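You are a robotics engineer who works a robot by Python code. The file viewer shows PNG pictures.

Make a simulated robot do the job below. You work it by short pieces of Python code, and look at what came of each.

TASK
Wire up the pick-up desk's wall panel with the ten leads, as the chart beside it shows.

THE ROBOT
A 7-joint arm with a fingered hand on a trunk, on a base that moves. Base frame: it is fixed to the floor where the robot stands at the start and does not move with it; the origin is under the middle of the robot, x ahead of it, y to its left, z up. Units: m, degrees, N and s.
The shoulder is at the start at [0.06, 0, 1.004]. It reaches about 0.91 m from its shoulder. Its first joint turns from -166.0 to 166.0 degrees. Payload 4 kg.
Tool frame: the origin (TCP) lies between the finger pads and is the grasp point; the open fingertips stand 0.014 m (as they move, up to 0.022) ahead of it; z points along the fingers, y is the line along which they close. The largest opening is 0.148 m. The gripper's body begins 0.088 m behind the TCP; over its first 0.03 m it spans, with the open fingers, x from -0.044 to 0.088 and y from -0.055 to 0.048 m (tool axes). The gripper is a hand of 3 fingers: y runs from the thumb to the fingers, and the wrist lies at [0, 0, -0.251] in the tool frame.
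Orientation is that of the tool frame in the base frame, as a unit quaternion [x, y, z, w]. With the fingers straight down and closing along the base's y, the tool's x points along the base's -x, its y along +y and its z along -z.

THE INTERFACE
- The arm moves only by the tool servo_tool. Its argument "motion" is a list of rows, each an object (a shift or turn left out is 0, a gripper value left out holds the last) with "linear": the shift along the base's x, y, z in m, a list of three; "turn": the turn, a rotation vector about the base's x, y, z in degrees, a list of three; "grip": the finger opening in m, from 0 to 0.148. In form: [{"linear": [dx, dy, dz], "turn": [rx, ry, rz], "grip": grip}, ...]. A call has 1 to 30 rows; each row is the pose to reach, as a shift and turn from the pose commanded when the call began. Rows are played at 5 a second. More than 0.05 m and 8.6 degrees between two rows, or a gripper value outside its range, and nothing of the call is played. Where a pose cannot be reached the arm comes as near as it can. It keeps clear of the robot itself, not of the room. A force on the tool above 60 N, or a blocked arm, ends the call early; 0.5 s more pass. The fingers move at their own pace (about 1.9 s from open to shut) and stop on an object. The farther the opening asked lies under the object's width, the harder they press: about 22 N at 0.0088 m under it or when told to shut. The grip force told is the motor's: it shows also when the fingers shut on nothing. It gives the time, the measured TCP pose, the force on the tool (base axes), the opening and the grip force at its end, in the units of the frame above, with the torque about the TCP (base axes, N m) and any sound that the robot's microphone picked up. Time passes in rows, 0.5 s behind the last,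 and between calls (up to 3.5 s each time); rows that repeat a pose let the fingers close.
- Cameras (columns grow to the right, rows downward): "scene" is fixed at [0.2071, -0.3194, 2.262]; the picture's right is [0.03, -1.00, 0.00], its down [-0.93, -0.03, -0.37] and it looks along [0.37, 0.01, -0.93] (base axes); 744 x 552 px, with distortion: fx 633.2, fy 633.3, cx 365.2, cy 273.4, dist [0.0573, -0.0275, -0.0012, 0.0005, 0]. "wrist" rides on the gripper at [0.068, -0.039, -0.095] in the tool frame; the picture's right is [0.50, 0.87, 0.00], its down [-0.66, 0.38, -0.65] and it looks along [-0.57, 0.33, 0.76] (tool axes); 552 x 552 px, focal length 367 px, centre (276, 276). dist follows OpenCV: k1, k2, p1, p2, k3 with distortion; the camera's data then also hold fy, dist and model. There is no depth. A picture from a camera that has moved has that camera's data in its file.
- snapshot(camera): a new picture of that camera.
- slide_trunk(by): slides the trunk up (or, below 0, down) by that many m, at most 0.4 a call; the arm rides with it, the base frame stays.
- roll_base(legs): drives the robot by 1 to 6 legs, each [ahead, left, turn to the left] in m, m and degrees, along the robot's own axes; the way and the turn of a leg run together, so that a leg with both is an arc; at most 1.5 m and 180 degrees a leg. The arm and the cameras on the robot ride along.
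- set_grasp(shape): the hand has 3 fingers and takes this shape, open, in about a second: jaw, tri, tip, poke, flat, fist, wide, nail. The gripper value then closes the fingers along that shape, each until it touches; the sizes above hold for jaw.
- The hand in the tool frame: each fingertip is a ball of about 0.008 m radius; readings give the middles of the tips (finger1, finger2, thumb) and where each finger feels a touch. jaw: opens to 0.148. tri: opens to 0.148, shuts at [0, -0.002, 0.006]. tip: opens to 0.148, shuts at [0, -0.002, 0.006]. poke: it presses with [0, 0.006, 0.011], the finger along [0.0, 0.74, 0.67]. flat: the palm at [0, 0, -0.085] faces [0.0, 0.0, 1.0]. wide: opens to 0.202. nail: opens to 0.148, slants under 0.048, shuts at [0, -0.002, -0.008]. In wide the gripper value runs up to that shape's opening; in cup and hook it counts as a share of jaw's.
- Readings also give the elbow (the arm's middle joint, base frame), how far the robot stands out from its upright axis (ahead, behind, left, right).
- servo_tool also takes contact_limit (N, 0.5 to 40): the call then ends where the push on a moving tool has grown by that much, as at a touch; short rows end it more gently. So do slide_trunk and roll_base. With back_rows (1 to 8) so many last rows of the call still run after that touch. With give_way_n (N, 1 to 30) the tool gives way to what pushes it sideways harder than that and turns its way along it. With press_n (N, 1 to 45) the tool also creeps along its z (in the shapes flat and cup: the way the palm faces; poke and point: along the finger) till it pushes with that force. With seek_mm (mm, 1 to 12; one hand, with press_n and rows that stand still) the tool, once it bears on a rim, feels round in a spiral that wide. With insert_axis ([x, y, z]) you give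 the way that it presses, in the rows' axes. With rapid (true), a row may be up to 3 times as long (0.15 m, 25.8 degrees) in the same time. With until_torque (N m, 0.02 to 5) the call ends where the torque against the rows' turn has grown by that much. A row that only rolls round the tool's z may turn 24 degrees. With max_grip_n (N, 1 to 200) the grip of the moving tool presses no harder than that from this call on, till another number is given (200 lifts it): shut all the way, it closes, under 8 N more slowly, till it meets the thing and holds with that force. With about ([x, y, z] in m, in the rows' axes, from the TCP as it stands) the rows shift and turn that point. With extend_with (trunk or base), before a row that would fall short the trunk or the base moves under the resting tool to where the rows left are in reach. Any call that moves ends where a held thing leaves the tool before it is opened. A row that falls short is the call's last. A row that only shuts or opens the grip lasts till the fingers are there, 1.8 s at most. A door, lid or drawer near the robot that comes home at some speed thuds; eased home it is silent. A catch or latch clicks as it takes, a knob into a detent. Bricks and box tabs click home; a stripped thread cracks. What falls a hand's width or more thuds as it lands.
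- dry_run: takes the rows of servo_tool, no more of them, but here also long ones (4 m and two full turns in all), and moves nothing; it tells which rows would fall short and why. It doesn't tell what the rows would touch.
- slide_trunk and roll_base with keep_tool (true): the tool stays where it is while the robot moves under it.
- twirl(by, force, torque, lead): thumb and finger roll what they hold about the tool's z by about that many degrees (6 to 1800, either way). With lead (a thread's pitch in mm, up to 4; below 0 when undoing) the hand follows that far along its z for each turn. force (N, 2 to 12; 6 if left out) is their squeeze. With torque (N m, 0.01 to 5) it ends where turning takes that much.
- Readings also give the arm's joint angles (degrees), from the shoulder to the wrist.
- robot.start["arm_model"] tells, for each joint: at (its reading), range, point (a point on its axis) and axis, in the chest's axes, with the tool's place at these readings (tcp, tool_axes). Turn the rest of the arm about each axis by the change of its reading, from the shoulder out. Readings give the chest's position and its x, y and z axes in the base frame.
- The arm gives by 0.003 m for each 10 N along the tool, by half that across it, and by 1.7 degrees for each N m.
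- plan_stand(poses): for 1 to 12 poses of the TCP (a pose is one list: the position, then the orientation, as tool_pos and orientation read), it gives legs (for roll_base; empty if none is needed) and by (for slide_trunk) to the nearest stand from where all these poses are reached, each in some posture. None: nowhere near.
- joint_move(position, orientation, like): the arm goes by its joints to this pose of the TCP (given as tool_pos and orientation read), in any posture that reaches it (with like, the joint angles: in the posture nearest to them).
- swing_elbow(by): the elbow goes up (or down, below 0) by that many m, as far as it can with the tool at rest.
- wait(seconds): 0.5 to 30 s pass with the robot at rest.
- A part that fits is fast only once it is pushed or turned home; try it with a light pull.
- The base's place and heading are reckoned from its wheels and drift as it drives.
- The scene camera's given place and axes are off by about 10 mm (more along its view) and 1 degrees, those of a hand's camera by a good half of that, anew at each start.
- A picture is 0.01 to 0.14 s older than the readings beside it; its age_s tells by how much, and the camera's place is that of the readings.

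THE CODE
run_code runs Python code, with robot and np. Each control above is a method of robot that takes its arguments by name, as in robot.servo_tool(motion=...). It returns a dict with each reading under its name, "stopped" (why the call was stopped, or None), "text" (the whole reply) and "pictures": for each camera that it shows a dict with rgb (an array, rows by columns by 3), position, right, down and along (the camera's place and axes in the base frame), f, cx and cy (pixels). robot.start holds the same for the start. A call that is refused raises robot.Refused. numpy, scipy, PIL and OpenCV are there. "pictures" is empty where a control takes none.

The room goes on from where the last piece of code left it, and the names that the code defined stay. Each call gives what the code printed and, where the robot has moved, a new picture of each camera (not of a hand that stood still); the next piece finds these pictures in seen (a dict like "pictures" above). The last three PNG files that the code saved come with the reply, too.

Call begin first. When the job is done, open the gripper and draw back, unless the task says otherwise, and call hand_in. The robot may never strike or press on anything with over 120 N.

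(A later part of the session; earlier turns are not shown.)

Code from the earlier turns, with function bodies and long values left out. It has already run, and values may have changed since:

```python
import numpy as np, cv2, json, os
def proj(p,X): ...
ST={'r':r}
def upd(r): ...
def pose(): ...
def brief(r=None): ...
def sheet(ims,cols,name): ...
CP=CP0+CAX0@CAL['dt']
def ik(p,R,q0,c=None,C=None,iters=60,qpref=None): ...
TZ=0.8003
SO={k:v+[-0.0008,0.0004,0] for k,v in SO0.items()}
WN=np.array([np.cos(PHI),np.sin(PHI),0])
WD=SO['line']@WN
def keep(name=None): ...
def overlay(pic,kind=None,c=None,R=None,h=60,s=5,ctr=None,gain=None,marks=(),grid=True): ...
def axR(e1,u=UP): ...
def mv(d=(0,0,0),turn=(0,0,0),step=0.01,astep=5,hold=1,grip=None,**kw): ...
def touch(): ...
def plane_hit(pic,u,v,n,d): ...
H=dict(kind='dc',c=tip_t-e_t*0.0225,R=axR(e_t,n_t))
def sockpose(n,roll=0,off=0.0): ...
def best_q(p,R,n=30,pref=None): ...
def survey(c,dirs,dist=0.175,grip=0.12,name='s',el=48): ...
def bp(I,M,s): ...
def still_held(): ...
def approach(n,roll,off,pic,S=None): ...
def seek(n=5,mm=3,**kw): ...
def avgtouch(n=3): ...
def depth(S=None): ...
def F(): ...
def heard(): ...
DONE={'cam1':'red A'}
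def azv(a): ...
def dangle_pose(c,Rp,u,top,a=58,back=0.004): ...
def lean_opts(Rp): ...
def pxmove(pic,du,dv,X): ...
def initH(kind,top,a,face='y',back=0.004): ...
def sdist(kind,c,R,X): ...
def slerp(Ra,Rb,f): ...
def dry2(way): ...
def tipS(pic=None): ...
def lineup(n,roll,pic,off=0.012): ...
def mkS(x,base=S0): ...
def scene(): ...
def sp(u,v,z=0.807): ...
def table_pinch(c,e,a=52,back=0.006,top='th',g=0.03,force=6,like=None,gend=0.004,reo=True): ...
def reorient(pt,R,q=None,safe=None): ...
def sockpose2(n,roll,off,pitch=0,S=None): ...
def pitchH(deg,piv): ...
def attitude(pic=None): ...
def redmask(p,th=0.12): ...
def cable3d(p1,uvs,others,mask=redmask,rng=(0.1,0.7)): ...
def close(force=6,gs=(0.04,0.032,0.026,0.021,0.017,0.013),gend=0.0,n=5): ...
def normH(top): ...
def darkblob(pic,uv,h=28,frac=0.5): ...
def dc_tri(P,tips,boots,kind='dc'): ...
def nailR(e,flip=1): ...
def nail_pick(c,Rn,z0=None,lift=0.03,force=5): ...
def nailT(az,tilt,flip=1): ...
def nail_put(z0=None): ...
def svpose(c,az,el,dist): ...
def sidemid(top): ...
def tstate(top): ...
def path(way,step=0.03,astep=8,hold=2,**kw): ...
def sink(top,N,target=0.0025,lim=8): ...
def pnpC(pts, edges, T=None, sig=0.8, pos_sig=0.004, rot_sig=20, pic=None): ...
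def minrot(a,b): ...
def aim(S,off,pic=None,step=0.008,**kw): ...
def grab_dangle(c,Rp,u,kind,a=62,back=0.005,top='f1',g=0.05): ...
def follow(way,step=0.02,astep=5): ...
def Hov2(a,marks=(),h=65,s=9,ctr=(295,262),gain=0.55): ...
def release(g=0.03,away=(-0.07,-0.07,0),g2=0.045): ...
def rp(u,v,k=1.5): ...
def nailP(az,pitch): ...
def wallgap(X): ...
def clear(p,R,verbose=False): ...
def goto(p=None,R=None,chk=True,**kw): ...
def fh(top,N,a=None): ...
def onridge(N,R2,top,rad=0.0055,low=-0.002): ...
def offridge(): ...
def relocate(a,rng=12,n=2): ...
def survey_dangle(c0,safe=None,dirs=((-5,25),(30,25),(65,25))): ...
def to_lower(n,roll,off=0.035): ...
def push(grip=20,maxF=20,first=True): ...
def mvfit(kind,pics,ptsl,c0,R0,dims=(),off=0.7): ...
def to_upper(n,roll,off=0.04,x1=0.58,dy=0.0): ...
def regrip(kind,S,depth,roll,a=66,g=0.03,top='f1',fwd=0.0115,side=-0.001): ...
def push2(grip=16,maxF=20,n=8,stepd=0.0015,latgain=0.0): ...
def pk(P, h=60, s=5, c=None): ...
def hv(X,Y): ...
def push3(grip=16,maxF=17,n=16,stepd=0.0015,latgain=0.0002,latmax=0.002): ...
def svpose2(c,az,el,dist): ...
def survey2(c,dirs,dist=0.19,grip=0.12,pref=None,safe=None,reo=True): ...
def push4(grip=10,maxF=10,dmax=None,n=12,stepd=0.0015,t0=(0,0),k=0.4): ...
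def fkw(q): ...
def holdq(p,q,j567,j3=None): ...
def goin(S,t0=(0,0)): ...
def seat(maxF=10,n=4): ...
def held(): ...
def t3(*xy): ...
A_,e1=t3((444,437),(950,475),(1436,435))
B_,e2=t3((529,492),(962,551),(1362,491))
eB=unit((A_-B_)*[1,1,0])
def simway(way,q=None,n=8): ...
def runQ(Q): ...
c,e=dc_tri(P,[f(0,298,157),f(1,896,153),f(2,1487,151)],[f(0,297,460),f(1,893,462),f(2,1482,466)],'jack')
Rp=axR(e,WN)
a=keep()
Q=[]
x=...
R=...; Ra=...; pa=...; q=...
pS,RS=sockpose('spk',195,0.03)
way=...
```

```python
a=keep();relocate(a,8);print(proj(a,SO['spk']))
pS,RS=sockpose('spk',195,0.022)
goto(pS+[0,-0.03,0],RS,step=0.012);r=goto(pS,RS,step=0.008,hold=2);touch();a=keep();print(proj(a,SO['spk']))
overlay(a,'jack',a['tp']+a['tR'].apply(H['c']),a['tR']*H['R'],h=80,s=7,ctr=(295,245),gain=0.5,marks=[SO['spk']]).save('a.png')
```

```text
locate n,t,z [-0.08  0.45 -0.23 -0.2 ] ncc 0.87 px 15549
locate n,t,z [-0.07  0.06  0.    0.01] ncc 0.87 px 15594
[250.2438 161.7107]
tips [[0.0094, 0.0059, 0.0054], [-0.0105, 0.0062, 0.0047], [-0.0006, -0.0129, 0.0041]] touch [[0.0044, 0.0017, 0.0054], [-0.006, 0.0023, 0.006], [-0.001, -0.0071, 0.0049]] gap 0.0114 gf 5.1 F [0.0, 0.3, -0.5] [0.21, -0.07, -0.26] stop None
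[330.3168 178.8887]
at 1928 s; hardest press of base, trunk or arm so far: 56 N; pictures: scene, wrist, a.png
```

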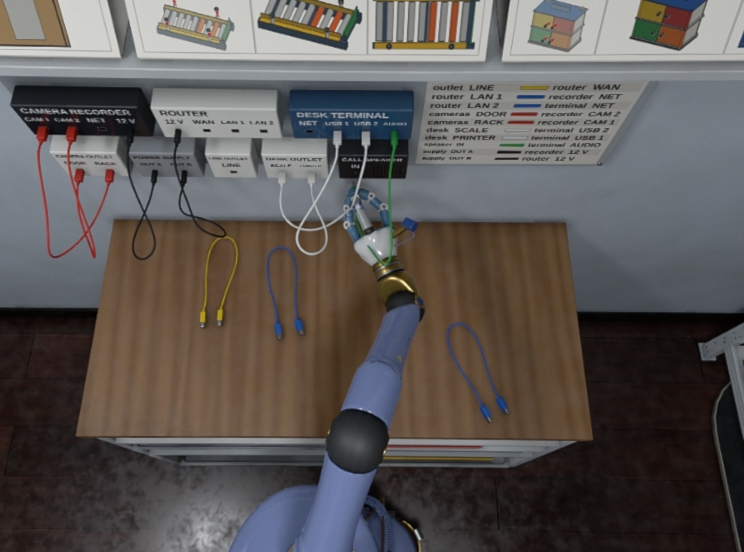

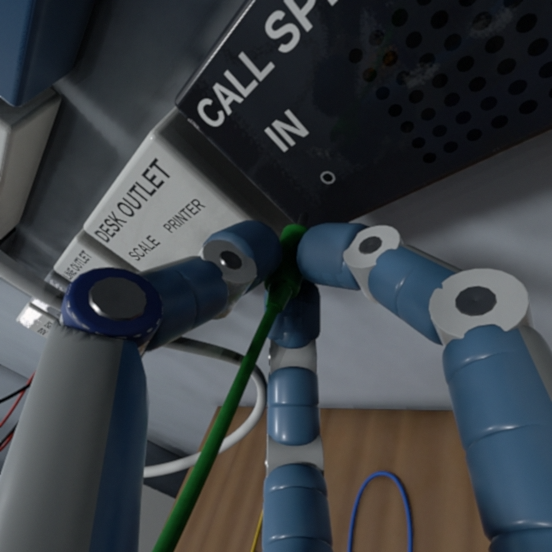

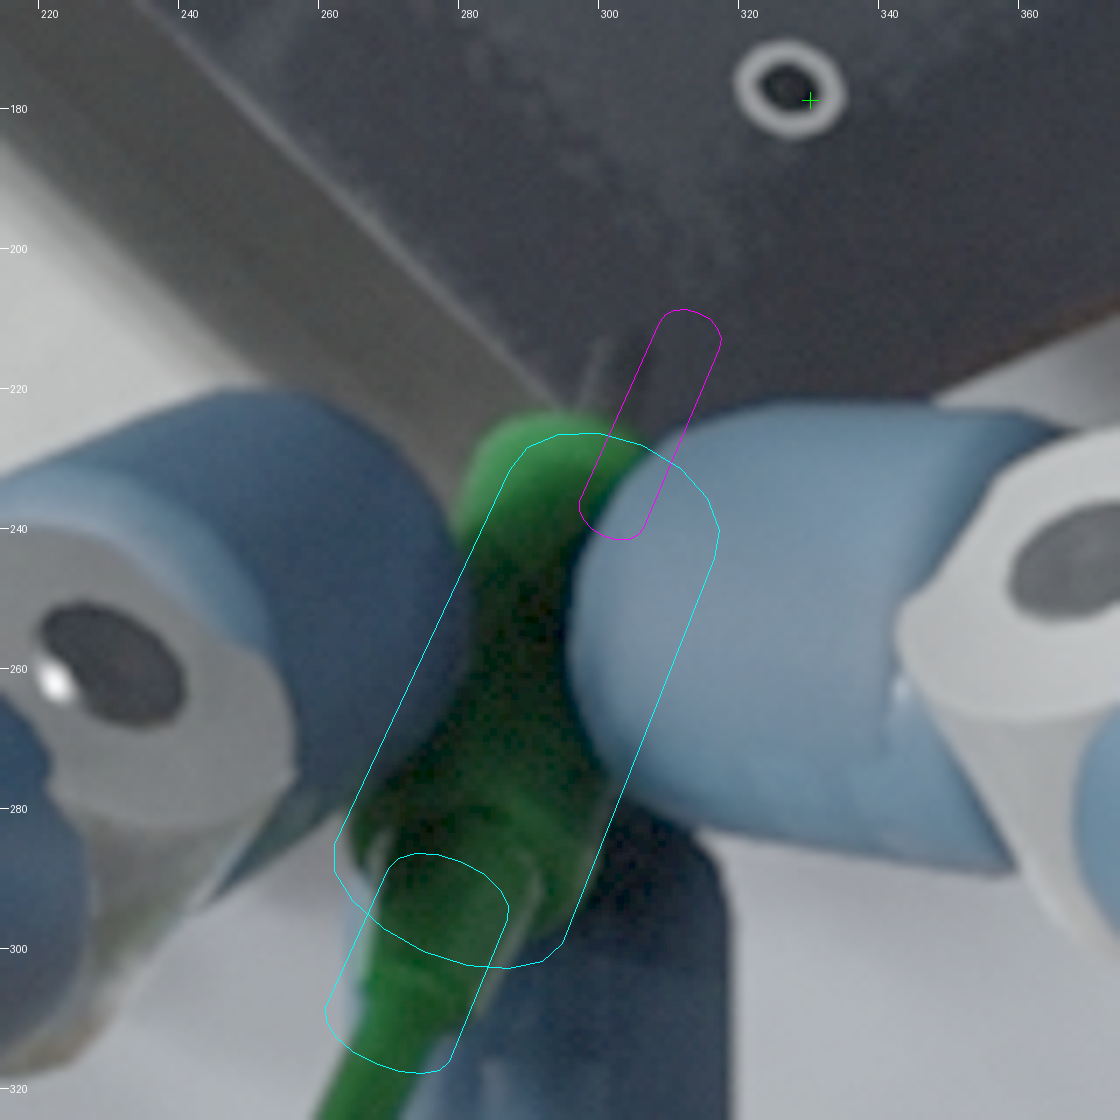

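```python
h2=lambda X,Y: np.array([X/7+214.5,Y/7+164.5])
pnpC({'tipc':h2(628,350),'boot':h2(415,1003)},[('n',h2(583,385)),('b',h2(458,510)),('b',h2(603,830)),('b',h2(582,900)),('b',h2(352,825)),('F',h2(560,410)),('F',h2(492,437)),('F',h2(620,425))])
S=plane_hit(a,*h2(790,89),WN,WD);ST['S']=S;print(S-SO['spk'])
aim(S,0.008,a);a=keep();Hov2(a,marks=[S],gain=0.45).save('a.png');touch();print(tipS(a));brief()
```

```text
dx [-0.3 -0.2  2.3  0.9 -5.7] sd [0.3 0.2 0.5 0.7 0.6] res [ 0.3 -1.5  1.  -0.4 -0.4  0.3  0.3  0.  -0.8  1.2  0.7  0.8 -0.3 -0.1 -1.3]
c [ 0.0004 -0.0008  0.0107] e [0.2792 0.1368 0.9504] angle 18.1 tip [0.0078 0.0029 0.0359] contacts [array([-3.6,  6.1,  0.1]), array([-5.8, -2.4,  5.7]), array([-6.8, -2.4, -4.9])]
[-0.      0.0005  0.0013]
move [11.7  1.1  0.2] [-0.2  2.3 -5.2]
tips [[0.0094, 0.0059, 0.0054], [-0.0105, 0.0062, 0.0047], [-0.0006, -0.0129, 0.0041]] touch [[0.0043, 0.0023, 0.0066], [-0.0056, 0.0021, 0.0054], [-0.001, -0.0071, 0.0044]] gap 0.0114 gf 5.4 F [-0.3, 0.3, 0.1] [0.42, 0.12, -0.13] stop None
[-8.6962 -0.6385 -1.0372]
stop None pos [0.8414, -0.2353, 1.1331] q [0.615, -0.3, 0.482, -0.548] F [-0.3, 0.3, 0.1] gap 0.0114 gf 5.4 J [14.4, 33.3, 1.4, 92.8, -46.1, -50.5, -160.3]
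at 1929 s; hardest press of base, trunk or arm so far: 56 N; pictures: scene, wrist, a.png
```

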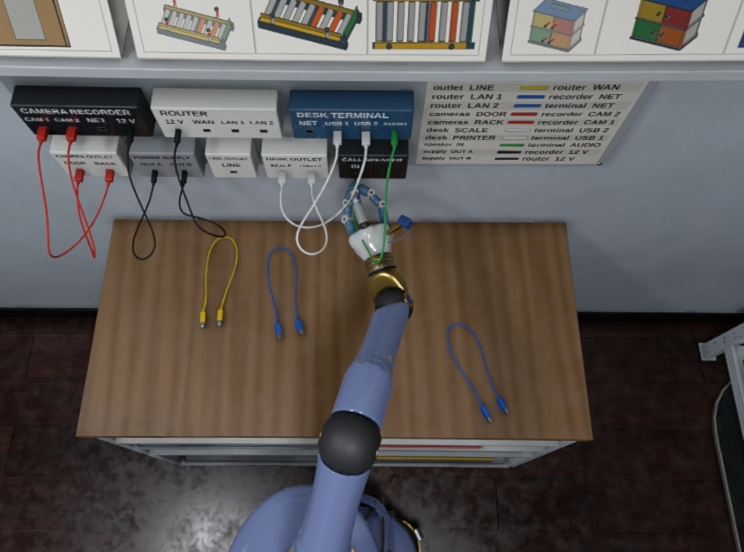

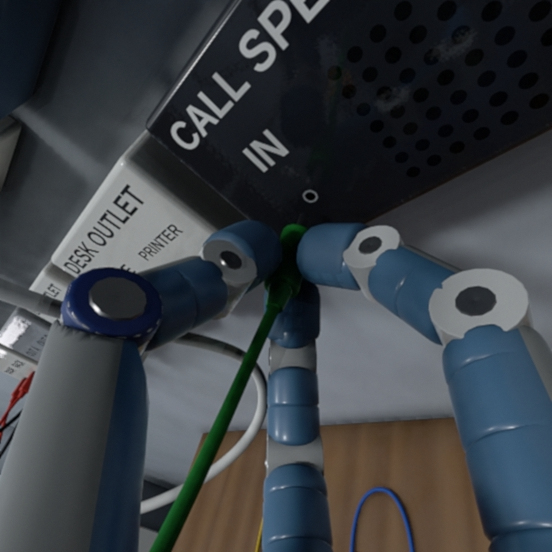

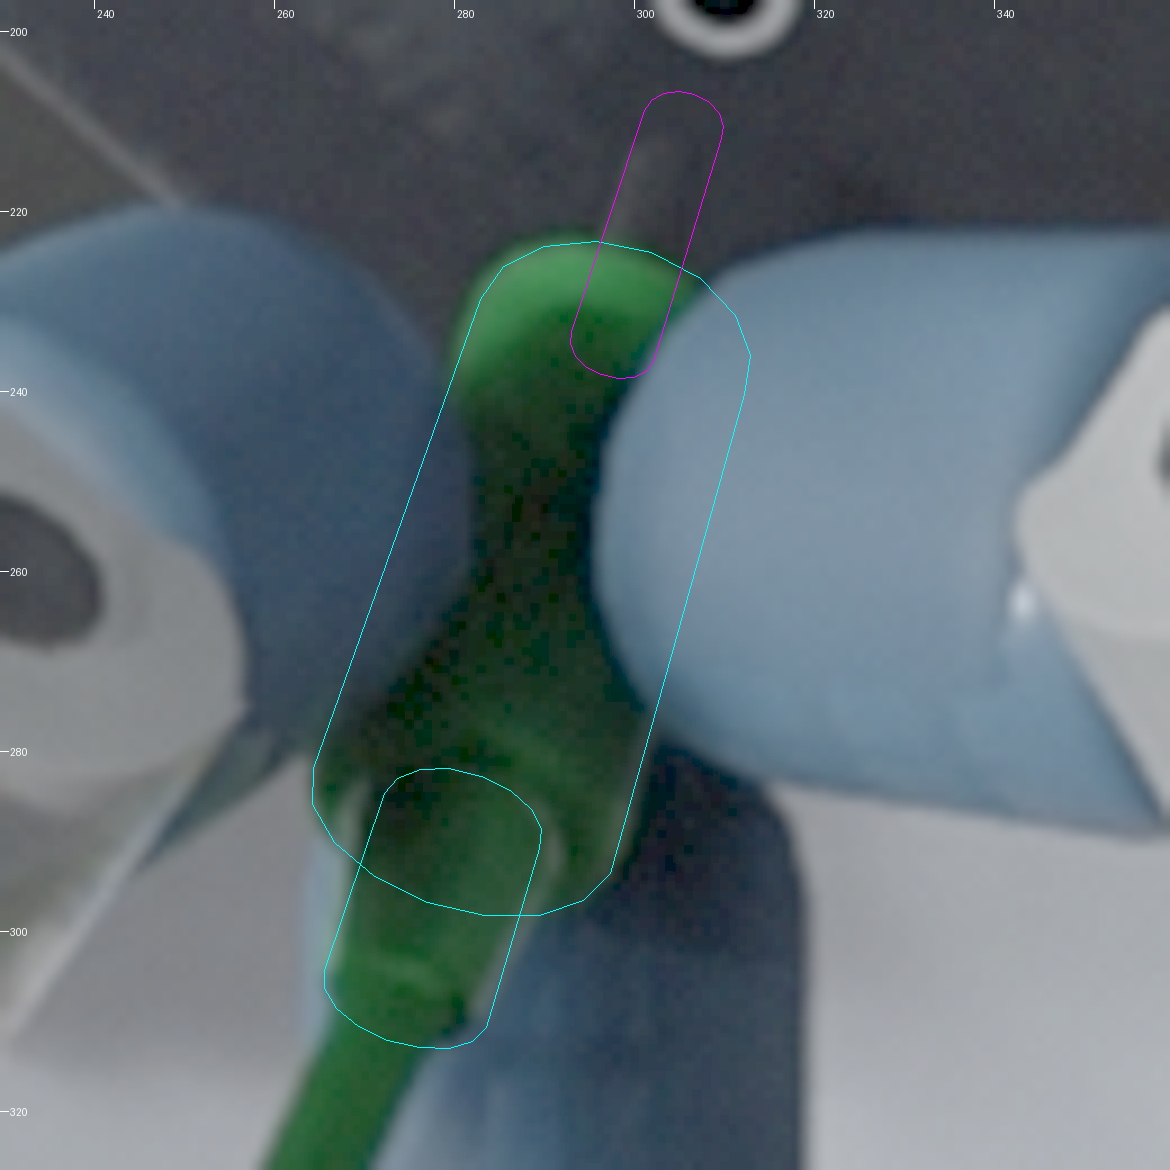

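```python
def ring(pic,uv,h=12):
    u,v=int(round(uv[0])),int(round(uv[1]));g=pic['rgb'][v-h:v+h+1,u-h:u+h+1].astype(float).mean(2);m=g>(np.median(g)+g.max())/2
    from scipy.ndimage import binary_fill_holes
    m=binary_fill_holes(m);ys,xs=np.where(m);return np.array([xs.mean()+u-h,ys.mean()+v-h])
uv=ring(a,(310,196));print(uv,proj(a,S));S=plane_hit(a,*uv,WN,WD);ST['S']=S
b=goin(S);Hov2(b,marks=[S],gain=0.45).save('a.png')
```

```text
[309.8954 195.8497] [306.9405 195.4745]
[-0.9  0.7  0.7]
[-2.2  0.1  0.1]
touch [ 3.9 -0.3  0.2] [-0.3  0.3  0.1] stopped in row 9: the force on
at 1933 s; hardest press of base, trunk or arm so far: 56 N; pictures: scene, wrist, a.png
```

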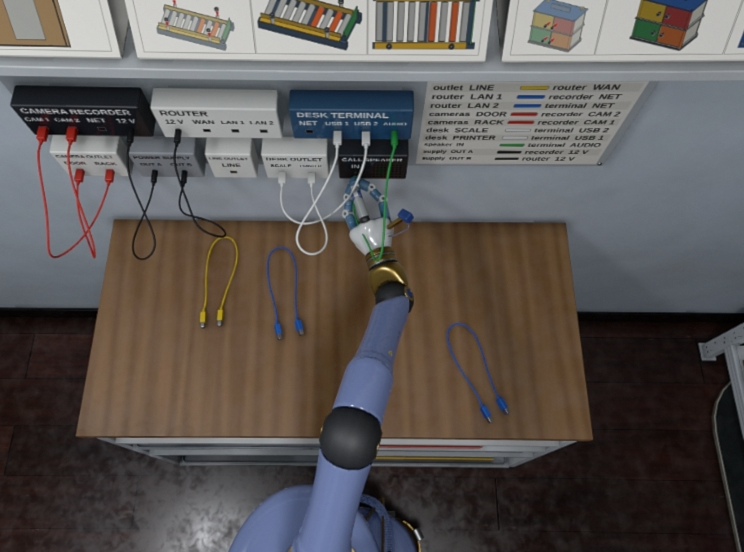

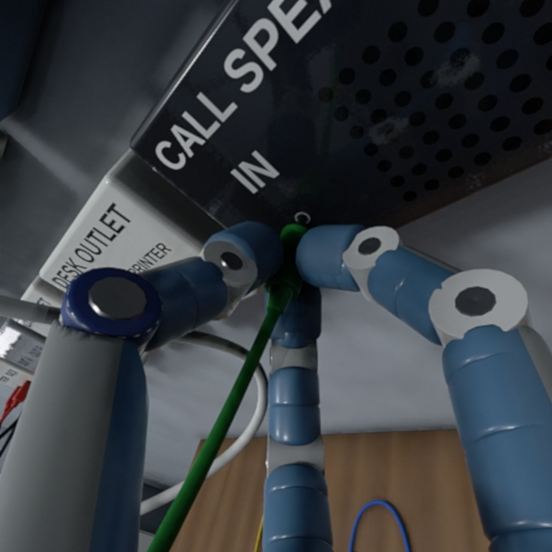

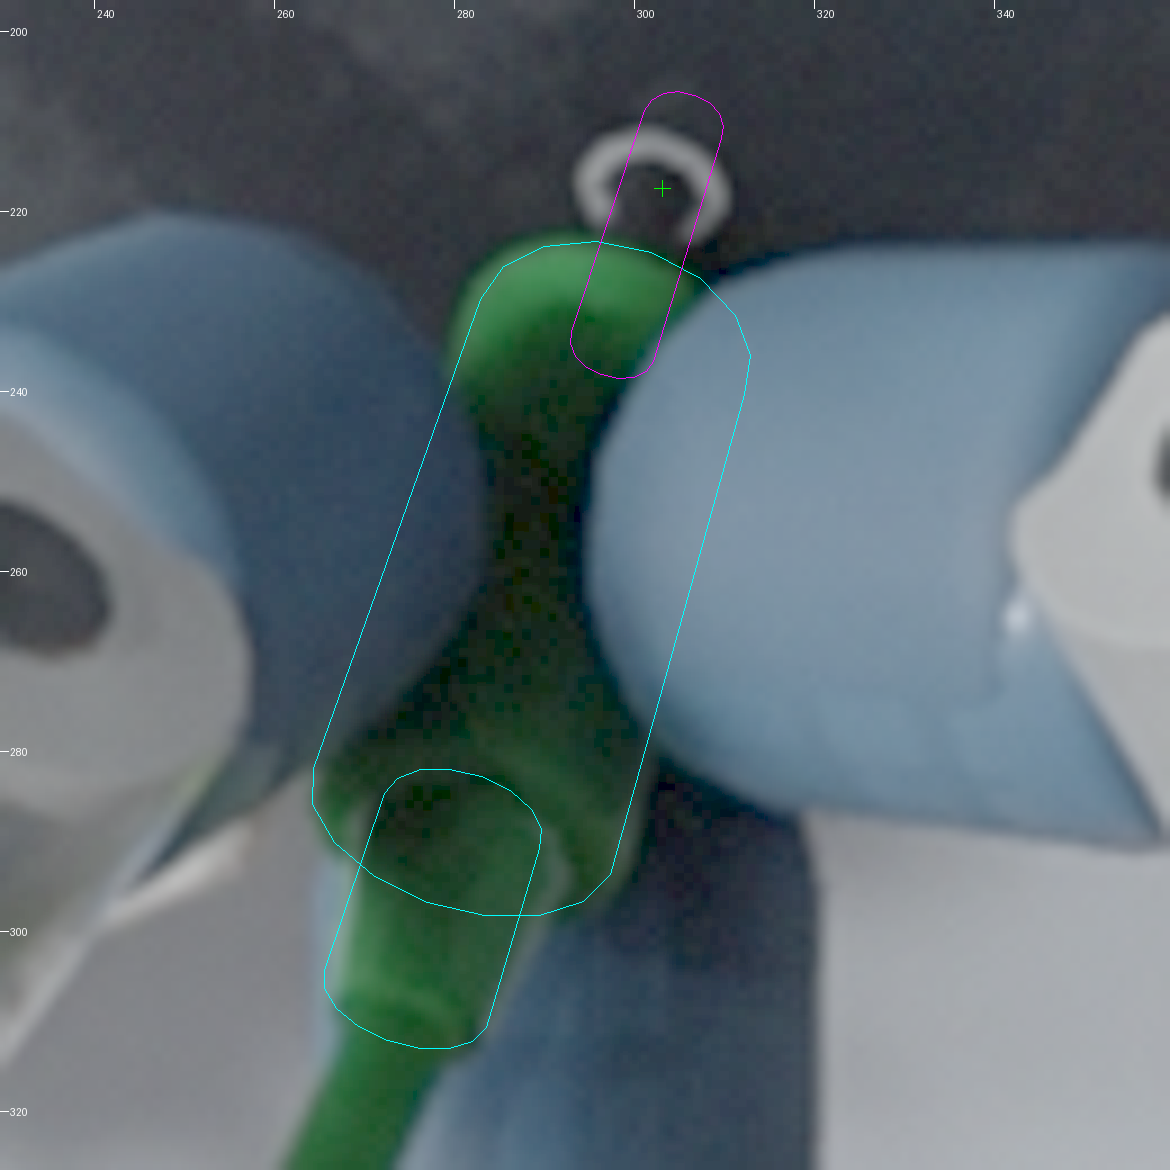

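```python
ok,b=push4(grip=16,maxF=16,t0=(-0.6,0),n=16,dmax=19,k=0.25)
if ok: seat(9)
Hov2(b,marks=[S],gain=0.45).save('a.png')
```

```text
start [ 3.9 -0.3  0.3] [-0.  -0.5  0.2]
0 [ 4.1 -0.1  0.1] [-3.5  0.   0.3] 14.4 []  [[3.3, 2.0, 6.2], [-5.8, 3.8, 3.8], [-1.3, -7.3, 5.9]]
1 [ 4.2 -1.1  0.7] [-4.6 -0.8  0. ] 16.3 []  [[3.9, 2.3, 3.7], [-6.5, 3.8, 4.2], [-1.8, -6.6, 5.3]]
2 [ 7.2 -0.5  0.2] [-1.9 -1.  -0.1] 15.3 []  [[3.7, 2.4, 4.7], [-5.8, 3.0, 3.9], [-0.9, -7.2, 5.5]]
3 [ 8.6 -0.1 -0.5] [-4.1 -1.6  0.2] 15.8 []  [[4.0, 2.1, 4.9], [-5.3, 2.4, 3.6], [-0.5, -6.9, 5.3]]
4 [ 9.  -0.7 -0.3] [-6.3 -0.4  0.6] 16.1 []  [[3.7, 1.3, 4.6], [-5.8, 2.3, 4.2], [-1.4, -7.2, 5.1]]
5 [ 9.7 -0.5 -0.6] [-8.4  0.4 -0.1] 15.6 []  [[3.8, 2.4, 5.0], [-5.4, 3.7, 4.0], [-1.4, -6.7, 5.3]]
6 [10.5 -0.8  0.1] [-8.6 -0.6  0.3] 16.0 []  [[3.3, 0.9, 5.1], [-5.5, 3.4, 3.8], [-1.4, -7.3, 5.3]]
7 [10.  -1.   1.1] [-10.6  -1.8  -0.5] 15.6 []  [[3.8, 2.3, 4.5], [-6.2, 2.0, 4.0], [-0.9, -7.1, 5.2]]
8 [13.3 -0.8  1.6] [-8.8 -0.1  0.2] 16.0 ['heard: snap']  [[4.1, 1.9, 5.0], [-5.7, 3.1, 3.6], [-0.5, -7.7, 5.3]]
seated [14.1 -0.6  0.4] [-2.  -1.5  2. ]
[14.2 -0.7  0.7] [-4.4 -0.9  1.7] []
[14.5 -0.7  0.4] [-8.8 -1.   0.5] []
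[15.5 -0.7  0.4] [-9.6 -1.8  2.2] []
eased [-2.9 -1.8  1.6]
at 1942 s; hardest press of base, trunk or arm so far: 56 N; pictures: scene, wrist, a.png
```

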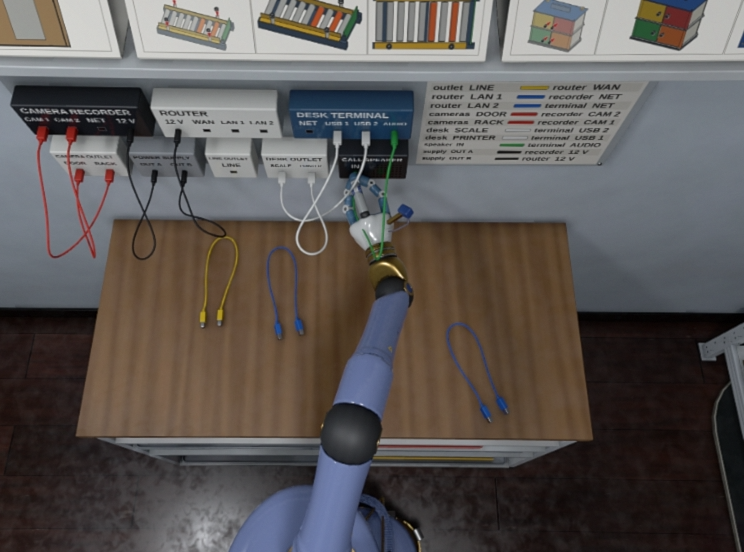

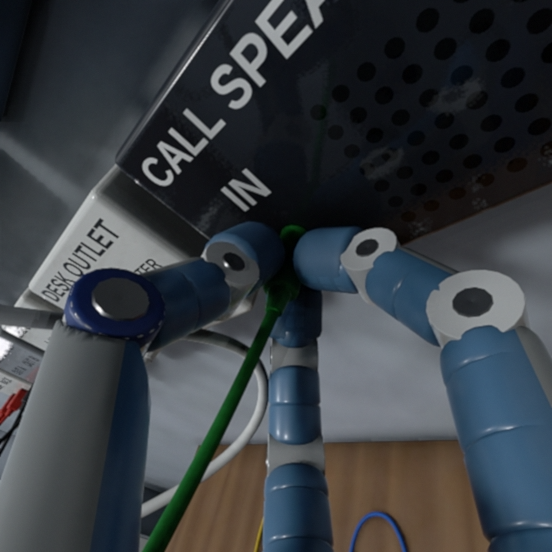

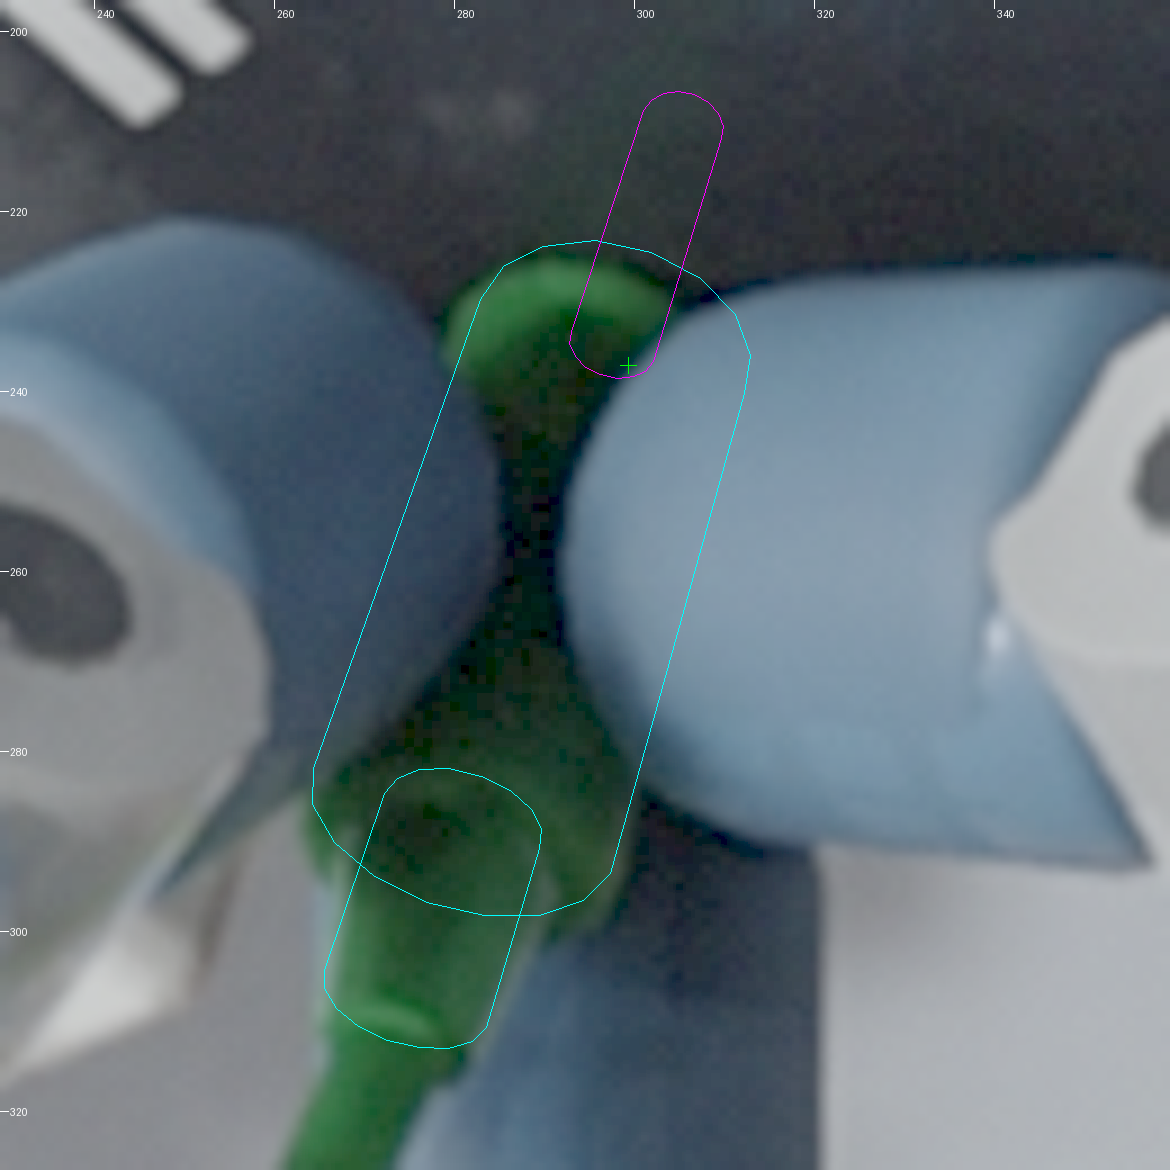

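```python
DONE['spk']='green'
j,k=release(g=0.022,away=(-0.05,-0.025,-0.02),g2=0.035)
r=mv([-0.08,-0.04,-0.05],step=0.012,contact_limit=3);print(r['stopped'],F(),heard())
sheet([overlay(x,'jack',SO['spk']-WN*0.0125,axR(WN),h=60,s=6,gain=0.5) for x in (j,k)],2,'a.png')
```

```text
open [0.2 0.2 1.2] None
withdrawn None []
None [-0.1  0.4  0.1] []
at 1953 s; hardest press of base, trunk or arm so far: 56 N; pictures: scene, wrist, a.png
```

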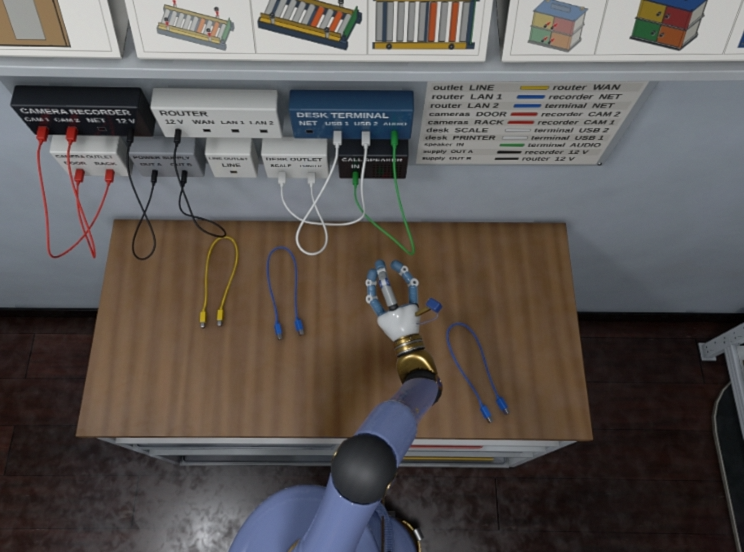

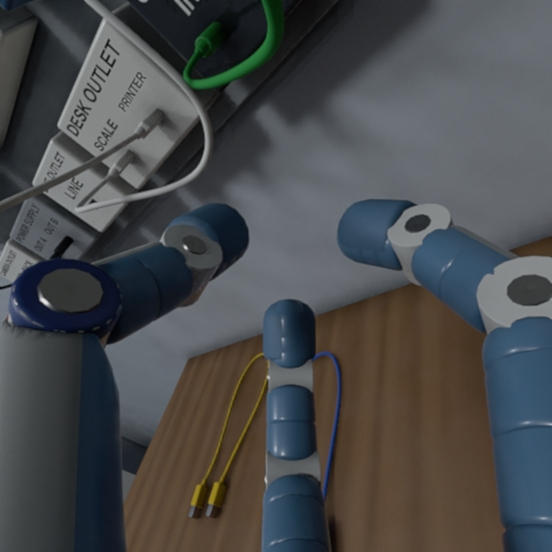

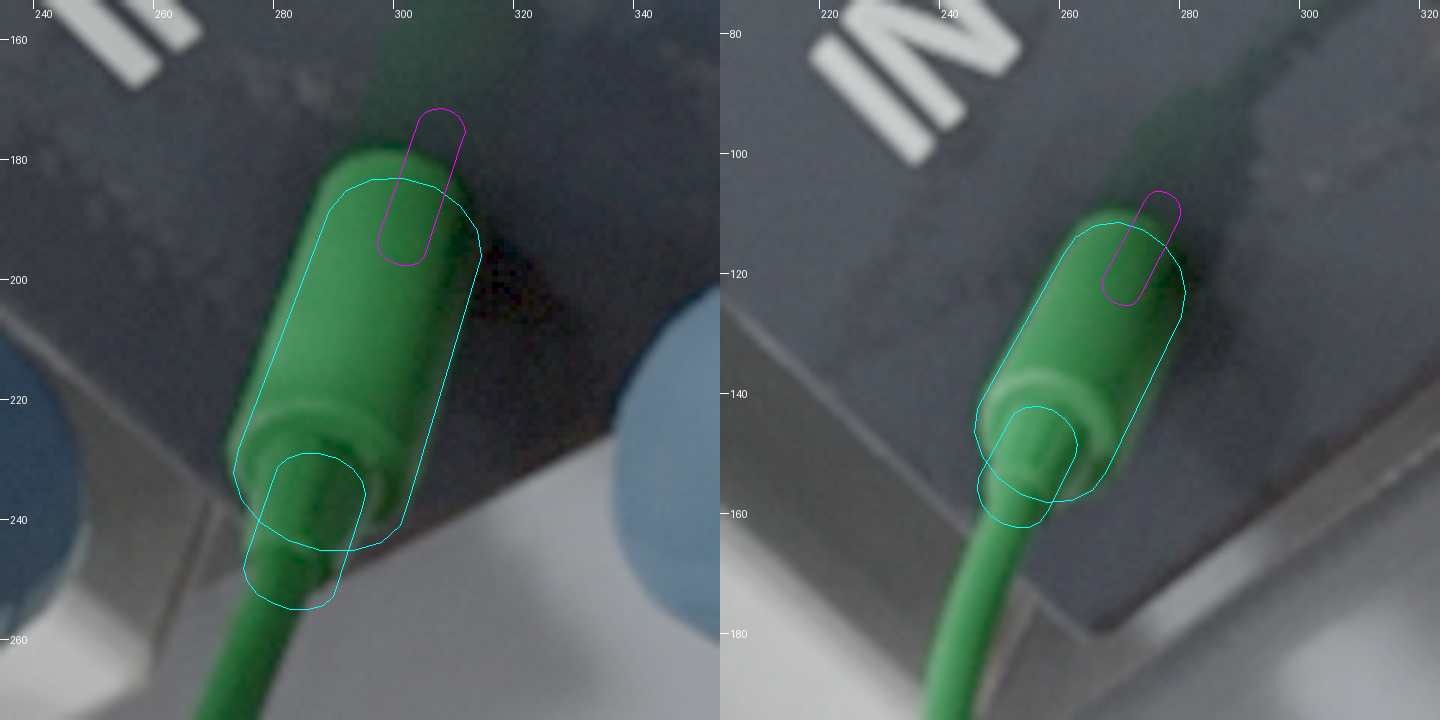

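```python
p,R=pose();goto([0.60,-0.30,0.98],R,grip=0.1)
gm=np.array([0.652,0.0795,0.807])
p,R=svpose(gm,-20,48,0.2);q=best_q(p,R,pref=[-20,50,0,90,0,45,-10]);print(q)
reorient(p,R,q,safe=[0.52,-0.12,0.97])
goto([0.57,0.08,0.93],R)
P=survey(gm,[-20,45],dist=0.20,grip=0.11);brief()
sheet([overlay(p,ctr=proj(p,gm),h=80,s=5,marks=[A_,B_]) for p in P],2,'a.png')
```

```text
[-32.3092  47.9637   1.2412  65.7997  -1.8701  65.8267  -4.3339]
J [-15.2, 12.2, -1.3, 105.6, -0.2, 61.7, -24.3] 
stop None pos [0.6114, 0.047, 0.8664] q [-0.132, 0.991, 0.001, 0.009] F [0.4, -0.7, 0.0] gap 0.107 gf 0.0 J [-17.2, 44.4, 17.7, 74.8, -14.2, 62.0, -66.5]
at 1967 s; hardest press of base, trunk or arm so far: 56 N; pictures: scene, wrist, a.png
```

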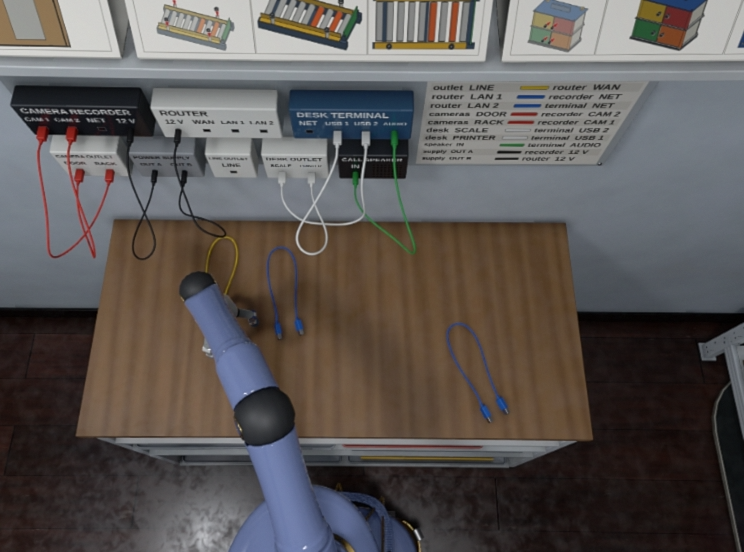

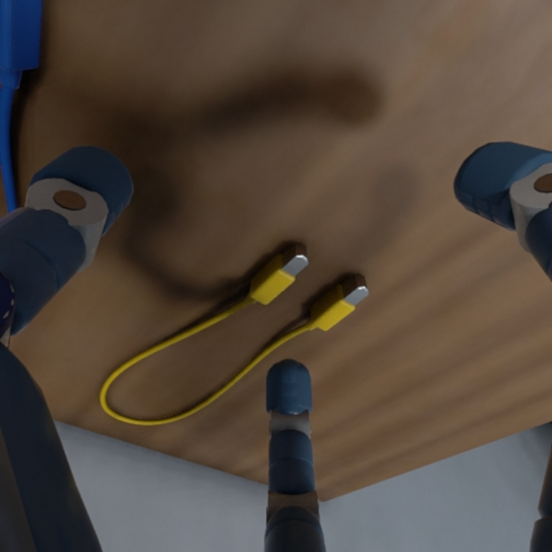

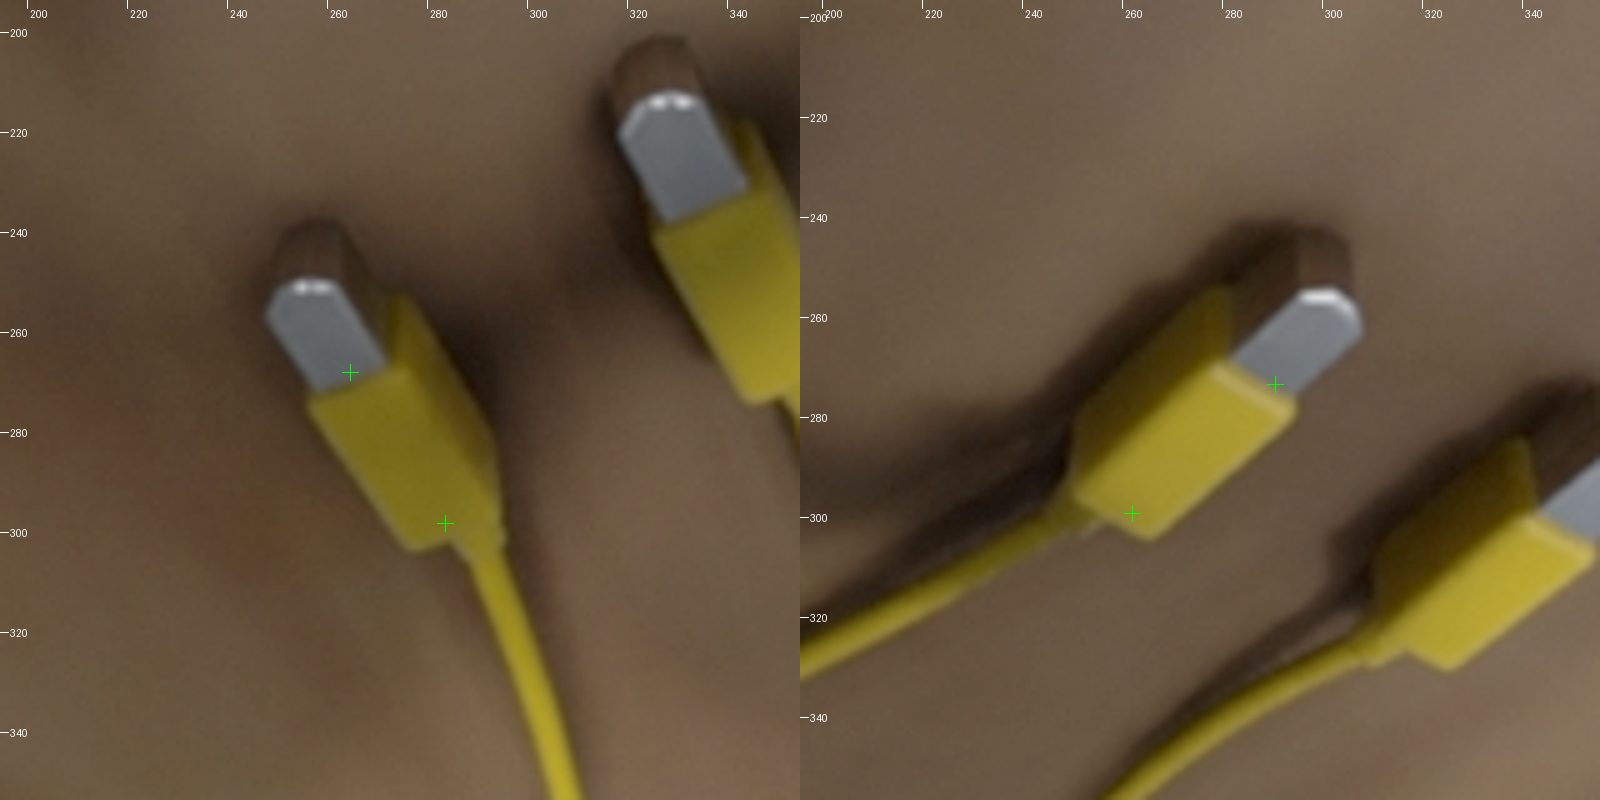

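```python
c=(A_+B_)/2+[0.0012,0.0003,0];c[2]=TZ+0.007;e=eB.copy();Rn=nailR(e)
goto([c[0],c[1],0.89],Rn,grip=0.05);brief()
upd(robot.set_grasp(shape='nail'));upd(robot.servo_tool(motion=[{'grip':0.022}]*6,max_grip_n=200))
i1,i2,i3=nail_pick(c,Rn,lift=0.025)
goto(pose()[0]+[-0.02,0,0.02],nailR(azv(140)),astep=5);i4=keep();held()
sheet([overlay(x,h=120,s=2,ctr=(290,290),gain=0.6) for x in (i1,i2,i3,i4)],4,'a.png');brief()
```

```text
stop None pos [0.6537, 0.0781, 0.8883] q [-0.046, 0.999, 0.001, -0.005] F [0.2, -0.2, 0.7] gap 0.0607 gf 2.4 J [-21.8, 55.1, 15.5, 50.0, -12.7, 76.7, -59.2]
z 0.006775270274270495 None
tips [[0.0155, 0.0091, -0.0079], [-0.0169, 0.0084, -0.0082], [0.0001, -0.0193, -0.0081]] touch None gap 0.0217 gf 0.1 F [-0.3, -0.5, -0.8] [0.16, -0.19, -0.01] stop None
z 0.0013999999999999568
tips [[0.0135, 0.0076, -0.0089], [-0.0114, 0.0066, -0.0089], [0.0003, -0.0164, -0.0085]] touch [[0.0095, 0.0031, -0.0075], [-0.0096, 0.0003, -0.0057], [-0.0006, -0.0107, -0.0078]] gap 0.0163 gf 5.2 F [-0.5, -0.1, 3.2] [-0.47, -0.32, 3.06] stop None
z 0.00019999999999997797
tips [[0.0135, 0.0076, -0.0089], [-0.0114, 0.0066, -0.0089], [0.0003, -0.0164, -0.0085]] touch [[0.0108, 0.0021, -0.0079], [-0.0107, 0.0012, -0.0052], [-0.0008, -0.011, -0.008]] gap 0.0157 gf 4.9 F [-1.1, -0.2, -0.7] None stop None
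[[9.8, 1.8, -7.8], [-10.9, 1.2, -4.9], [-0.6, -10.4, -8.0]] 0.0157 4.8 [-26.8, 52.8, 6.0, 61.1, -5.6, 66.3, -15.0]
stop None pos [0.6335, 0.0828, 0.8433] q [0.345, 0.939, -0.003, 0.003] F [0.1, 0.7, 0.0] gap 0.0157 gf 4.8 J [-26.8, 52.8, 6.0, 61.1, -5.6, 66.3, -15.0]
at 1983 s; hardest press of base, trunk or arm so far: 56 N; pictures: scene, wrist, a.png
```

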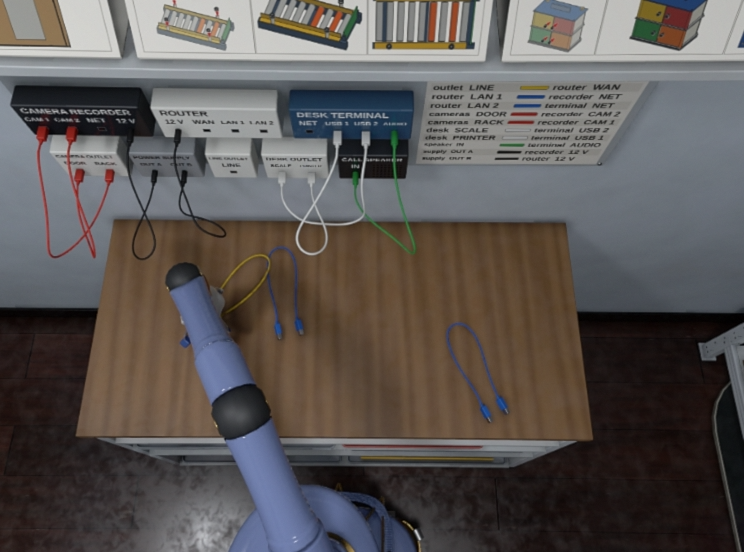

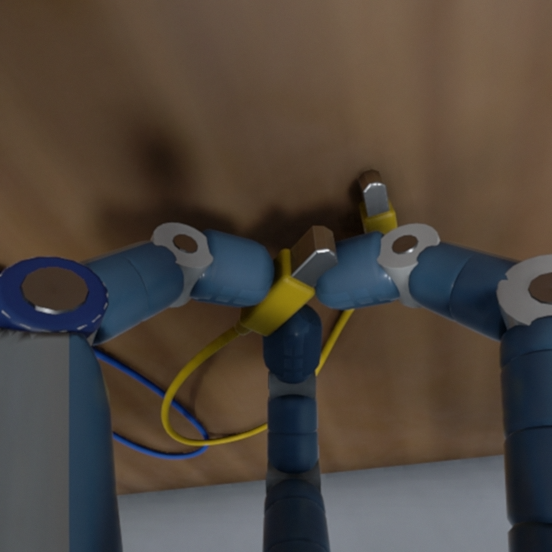

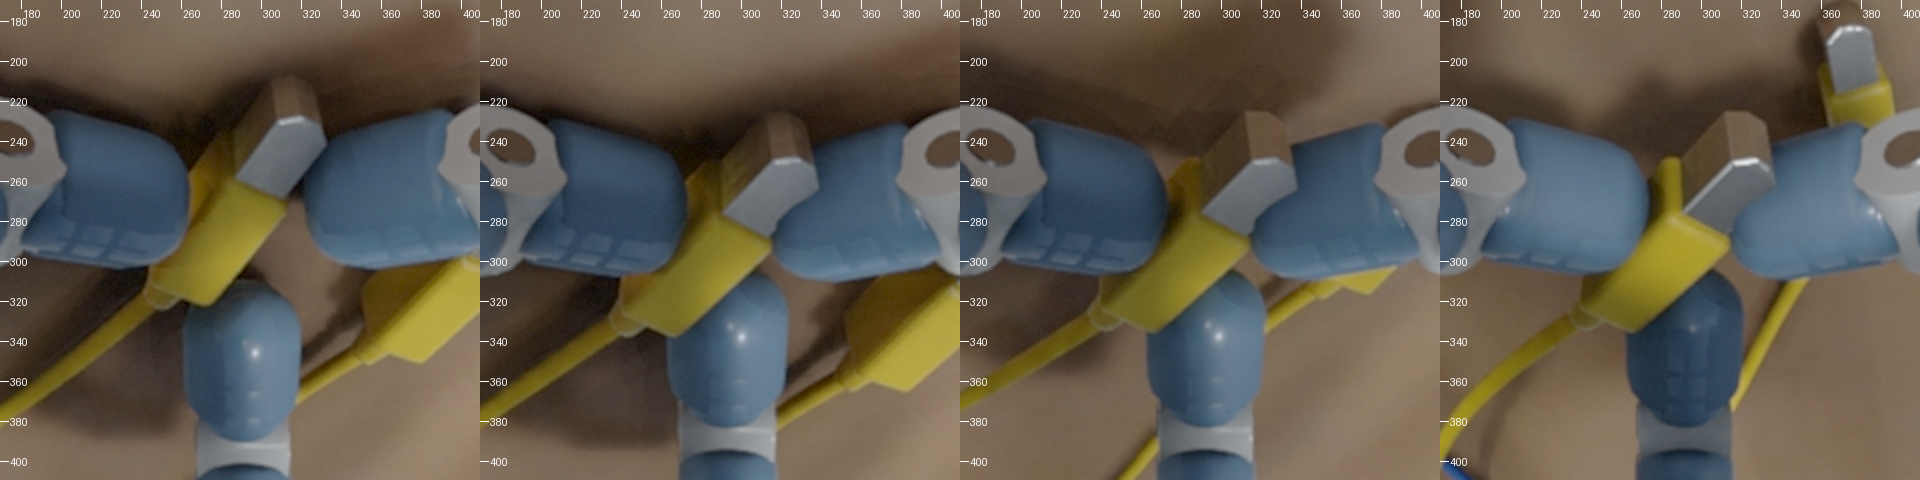

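```python
goto([0.54,0.05,0.93],nailR(azv(150)),step=0.02);held()
upd(robot.slide_trunk(by=0.125));held()
way=[(np.array([0.50,-0.04,1.20]),nailR(azv(140))),(np.array([0.50,-0.12,1.335]),nailR(azv(120))),(np.array([0.52,-0.22,1.335]),nailR(azv(110)))]
print(dry2(way));follow(way,step=0.02,astep=6);held()
```

```text
[[9.9, 2.1, -8.6], [-11.2, 0.6, -4.7], [-1.5, -10.3, -8.3]] 0.0156 5.3 [-24.9, 29.7, 10.1, 86.9, -5.1, 63.9, -22.1]
[[9.7, 2.0, -7.8], [-10.6, 0.0, -5.2], [-0.7, -11.6, -7.8]] 0.0156 5.3 [-25.0, 29.7, 10.1, 86.4, -5.1, 64.5, -22.0]
every row is in reach
[[10.2, 1.6, -8.3], [-10.8, -0.5, -4.7], [-0.9, -11.8, -6.7]] 4.5 0.0152 [ 0.6  0.1 -0.6]
[[10.0, 2.0, -7.8], [-10.5, -0.3, -5.4], [-1.2, -9.8, -6.9]] 5.2 0.0152 [-0.1  0.6  0.5]
[[9.6, 2.5, -8.6], [-10.9, 0.5, -5.8], [-0.7, -9.8, -6.6]] 4.8 0.0152 [-0.5 -0.3  0.2]
[[9.6, 2.5, -8.6], [-10.9, 0.5, -5.8], [-0.7, -9.8, -6.6]] 0.0152 4.8 [-3.1, 10.7, -4.3, 63.4, 0.6, 106.1, -18.8]
at 1993 s; hardest press of base, trunk or arm so far: 56 N; pictures: scene, wrist
```

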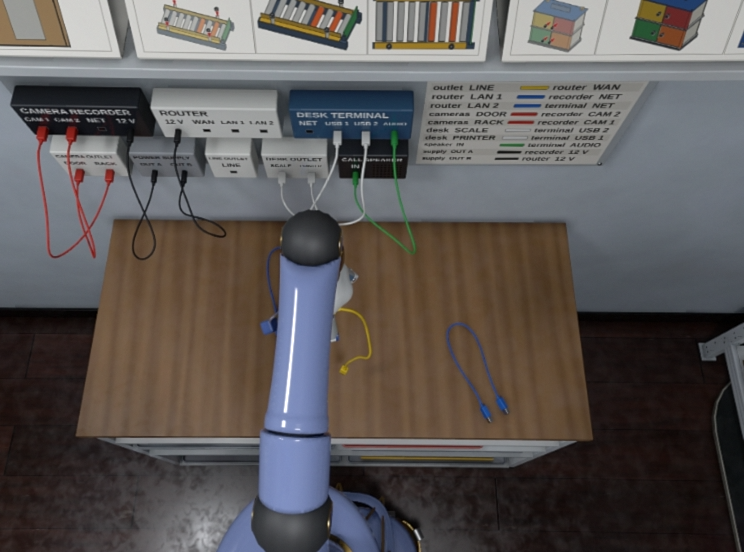

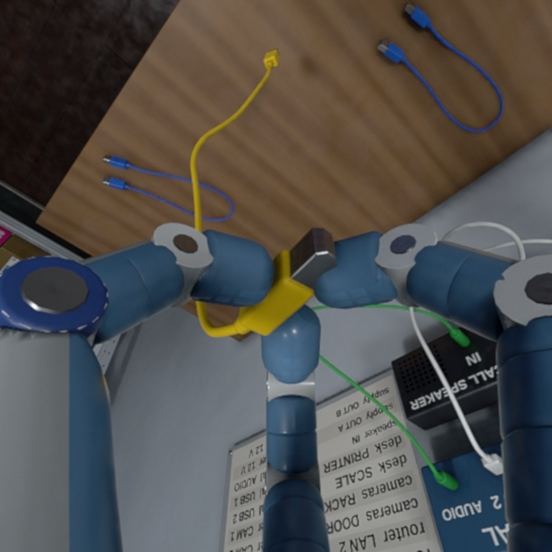

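```python
way=[(np.array([0.52,-0.20,1.26]),nailR(azv(110))),(np.array([0.45,-0.10,1.07]),nailR(azv(95))),(np.array([0.45,0.0,0.93]),nailR(azv(65))),(np.array([0.53,0.06,0.85]),nailR(azv(45))),(np.array([0.60,0.085,0.818]),nailR(azv(38)))]
print(dry2(way));follow(way,step=0.02,astep=6);held()
```

```text
every row is in reach
[[9.9, 1.9, -7.8], [-12.4, 0.1, -5.0], [-0.6, -10.5, -7.0]] 4.7 0.0152 [ 0.3 -0.  -0.5]
[[10.0, 2.0, -7.5], [-12.1, 0.9, -4.6], [-1.2, -10.1, -5.8]] 4.6 0.0152 [0.2 0.7 0.3]
[[10.5, 1.5, -8.5], [-12.4, 0.9, -5.5], [-1.2, -10.1, -6.3]] 5.1 0.0151 [-0.5 -0.1 -0.4]
[[9.9, 2.5, -9.0], [-12.8, 0.7, -6.2], [-0.6, -10.1, -7.0]] 5.1 0.0151 [-0.4 -0.3 -0.5]
[[10.1, 2.0, -7.9], [-12.0, 1.9, -6.0], [-1.0, -9.7, -7.3]] 4.2 0.0151 [0.4 0.6 0.1]
[[10.1, 2.0, -7.9], [-12.0, 1.9, -6.0], [-1.0, -9.7, -7.3]] 0.0151 4.2 [-34.0, 62.3, -4.1, 71.3, 4.8, 46.6, 83.0]
at 2007 s; hardest press of base, trunk or arm so far: 56 N; pictures: scene, wrist
```

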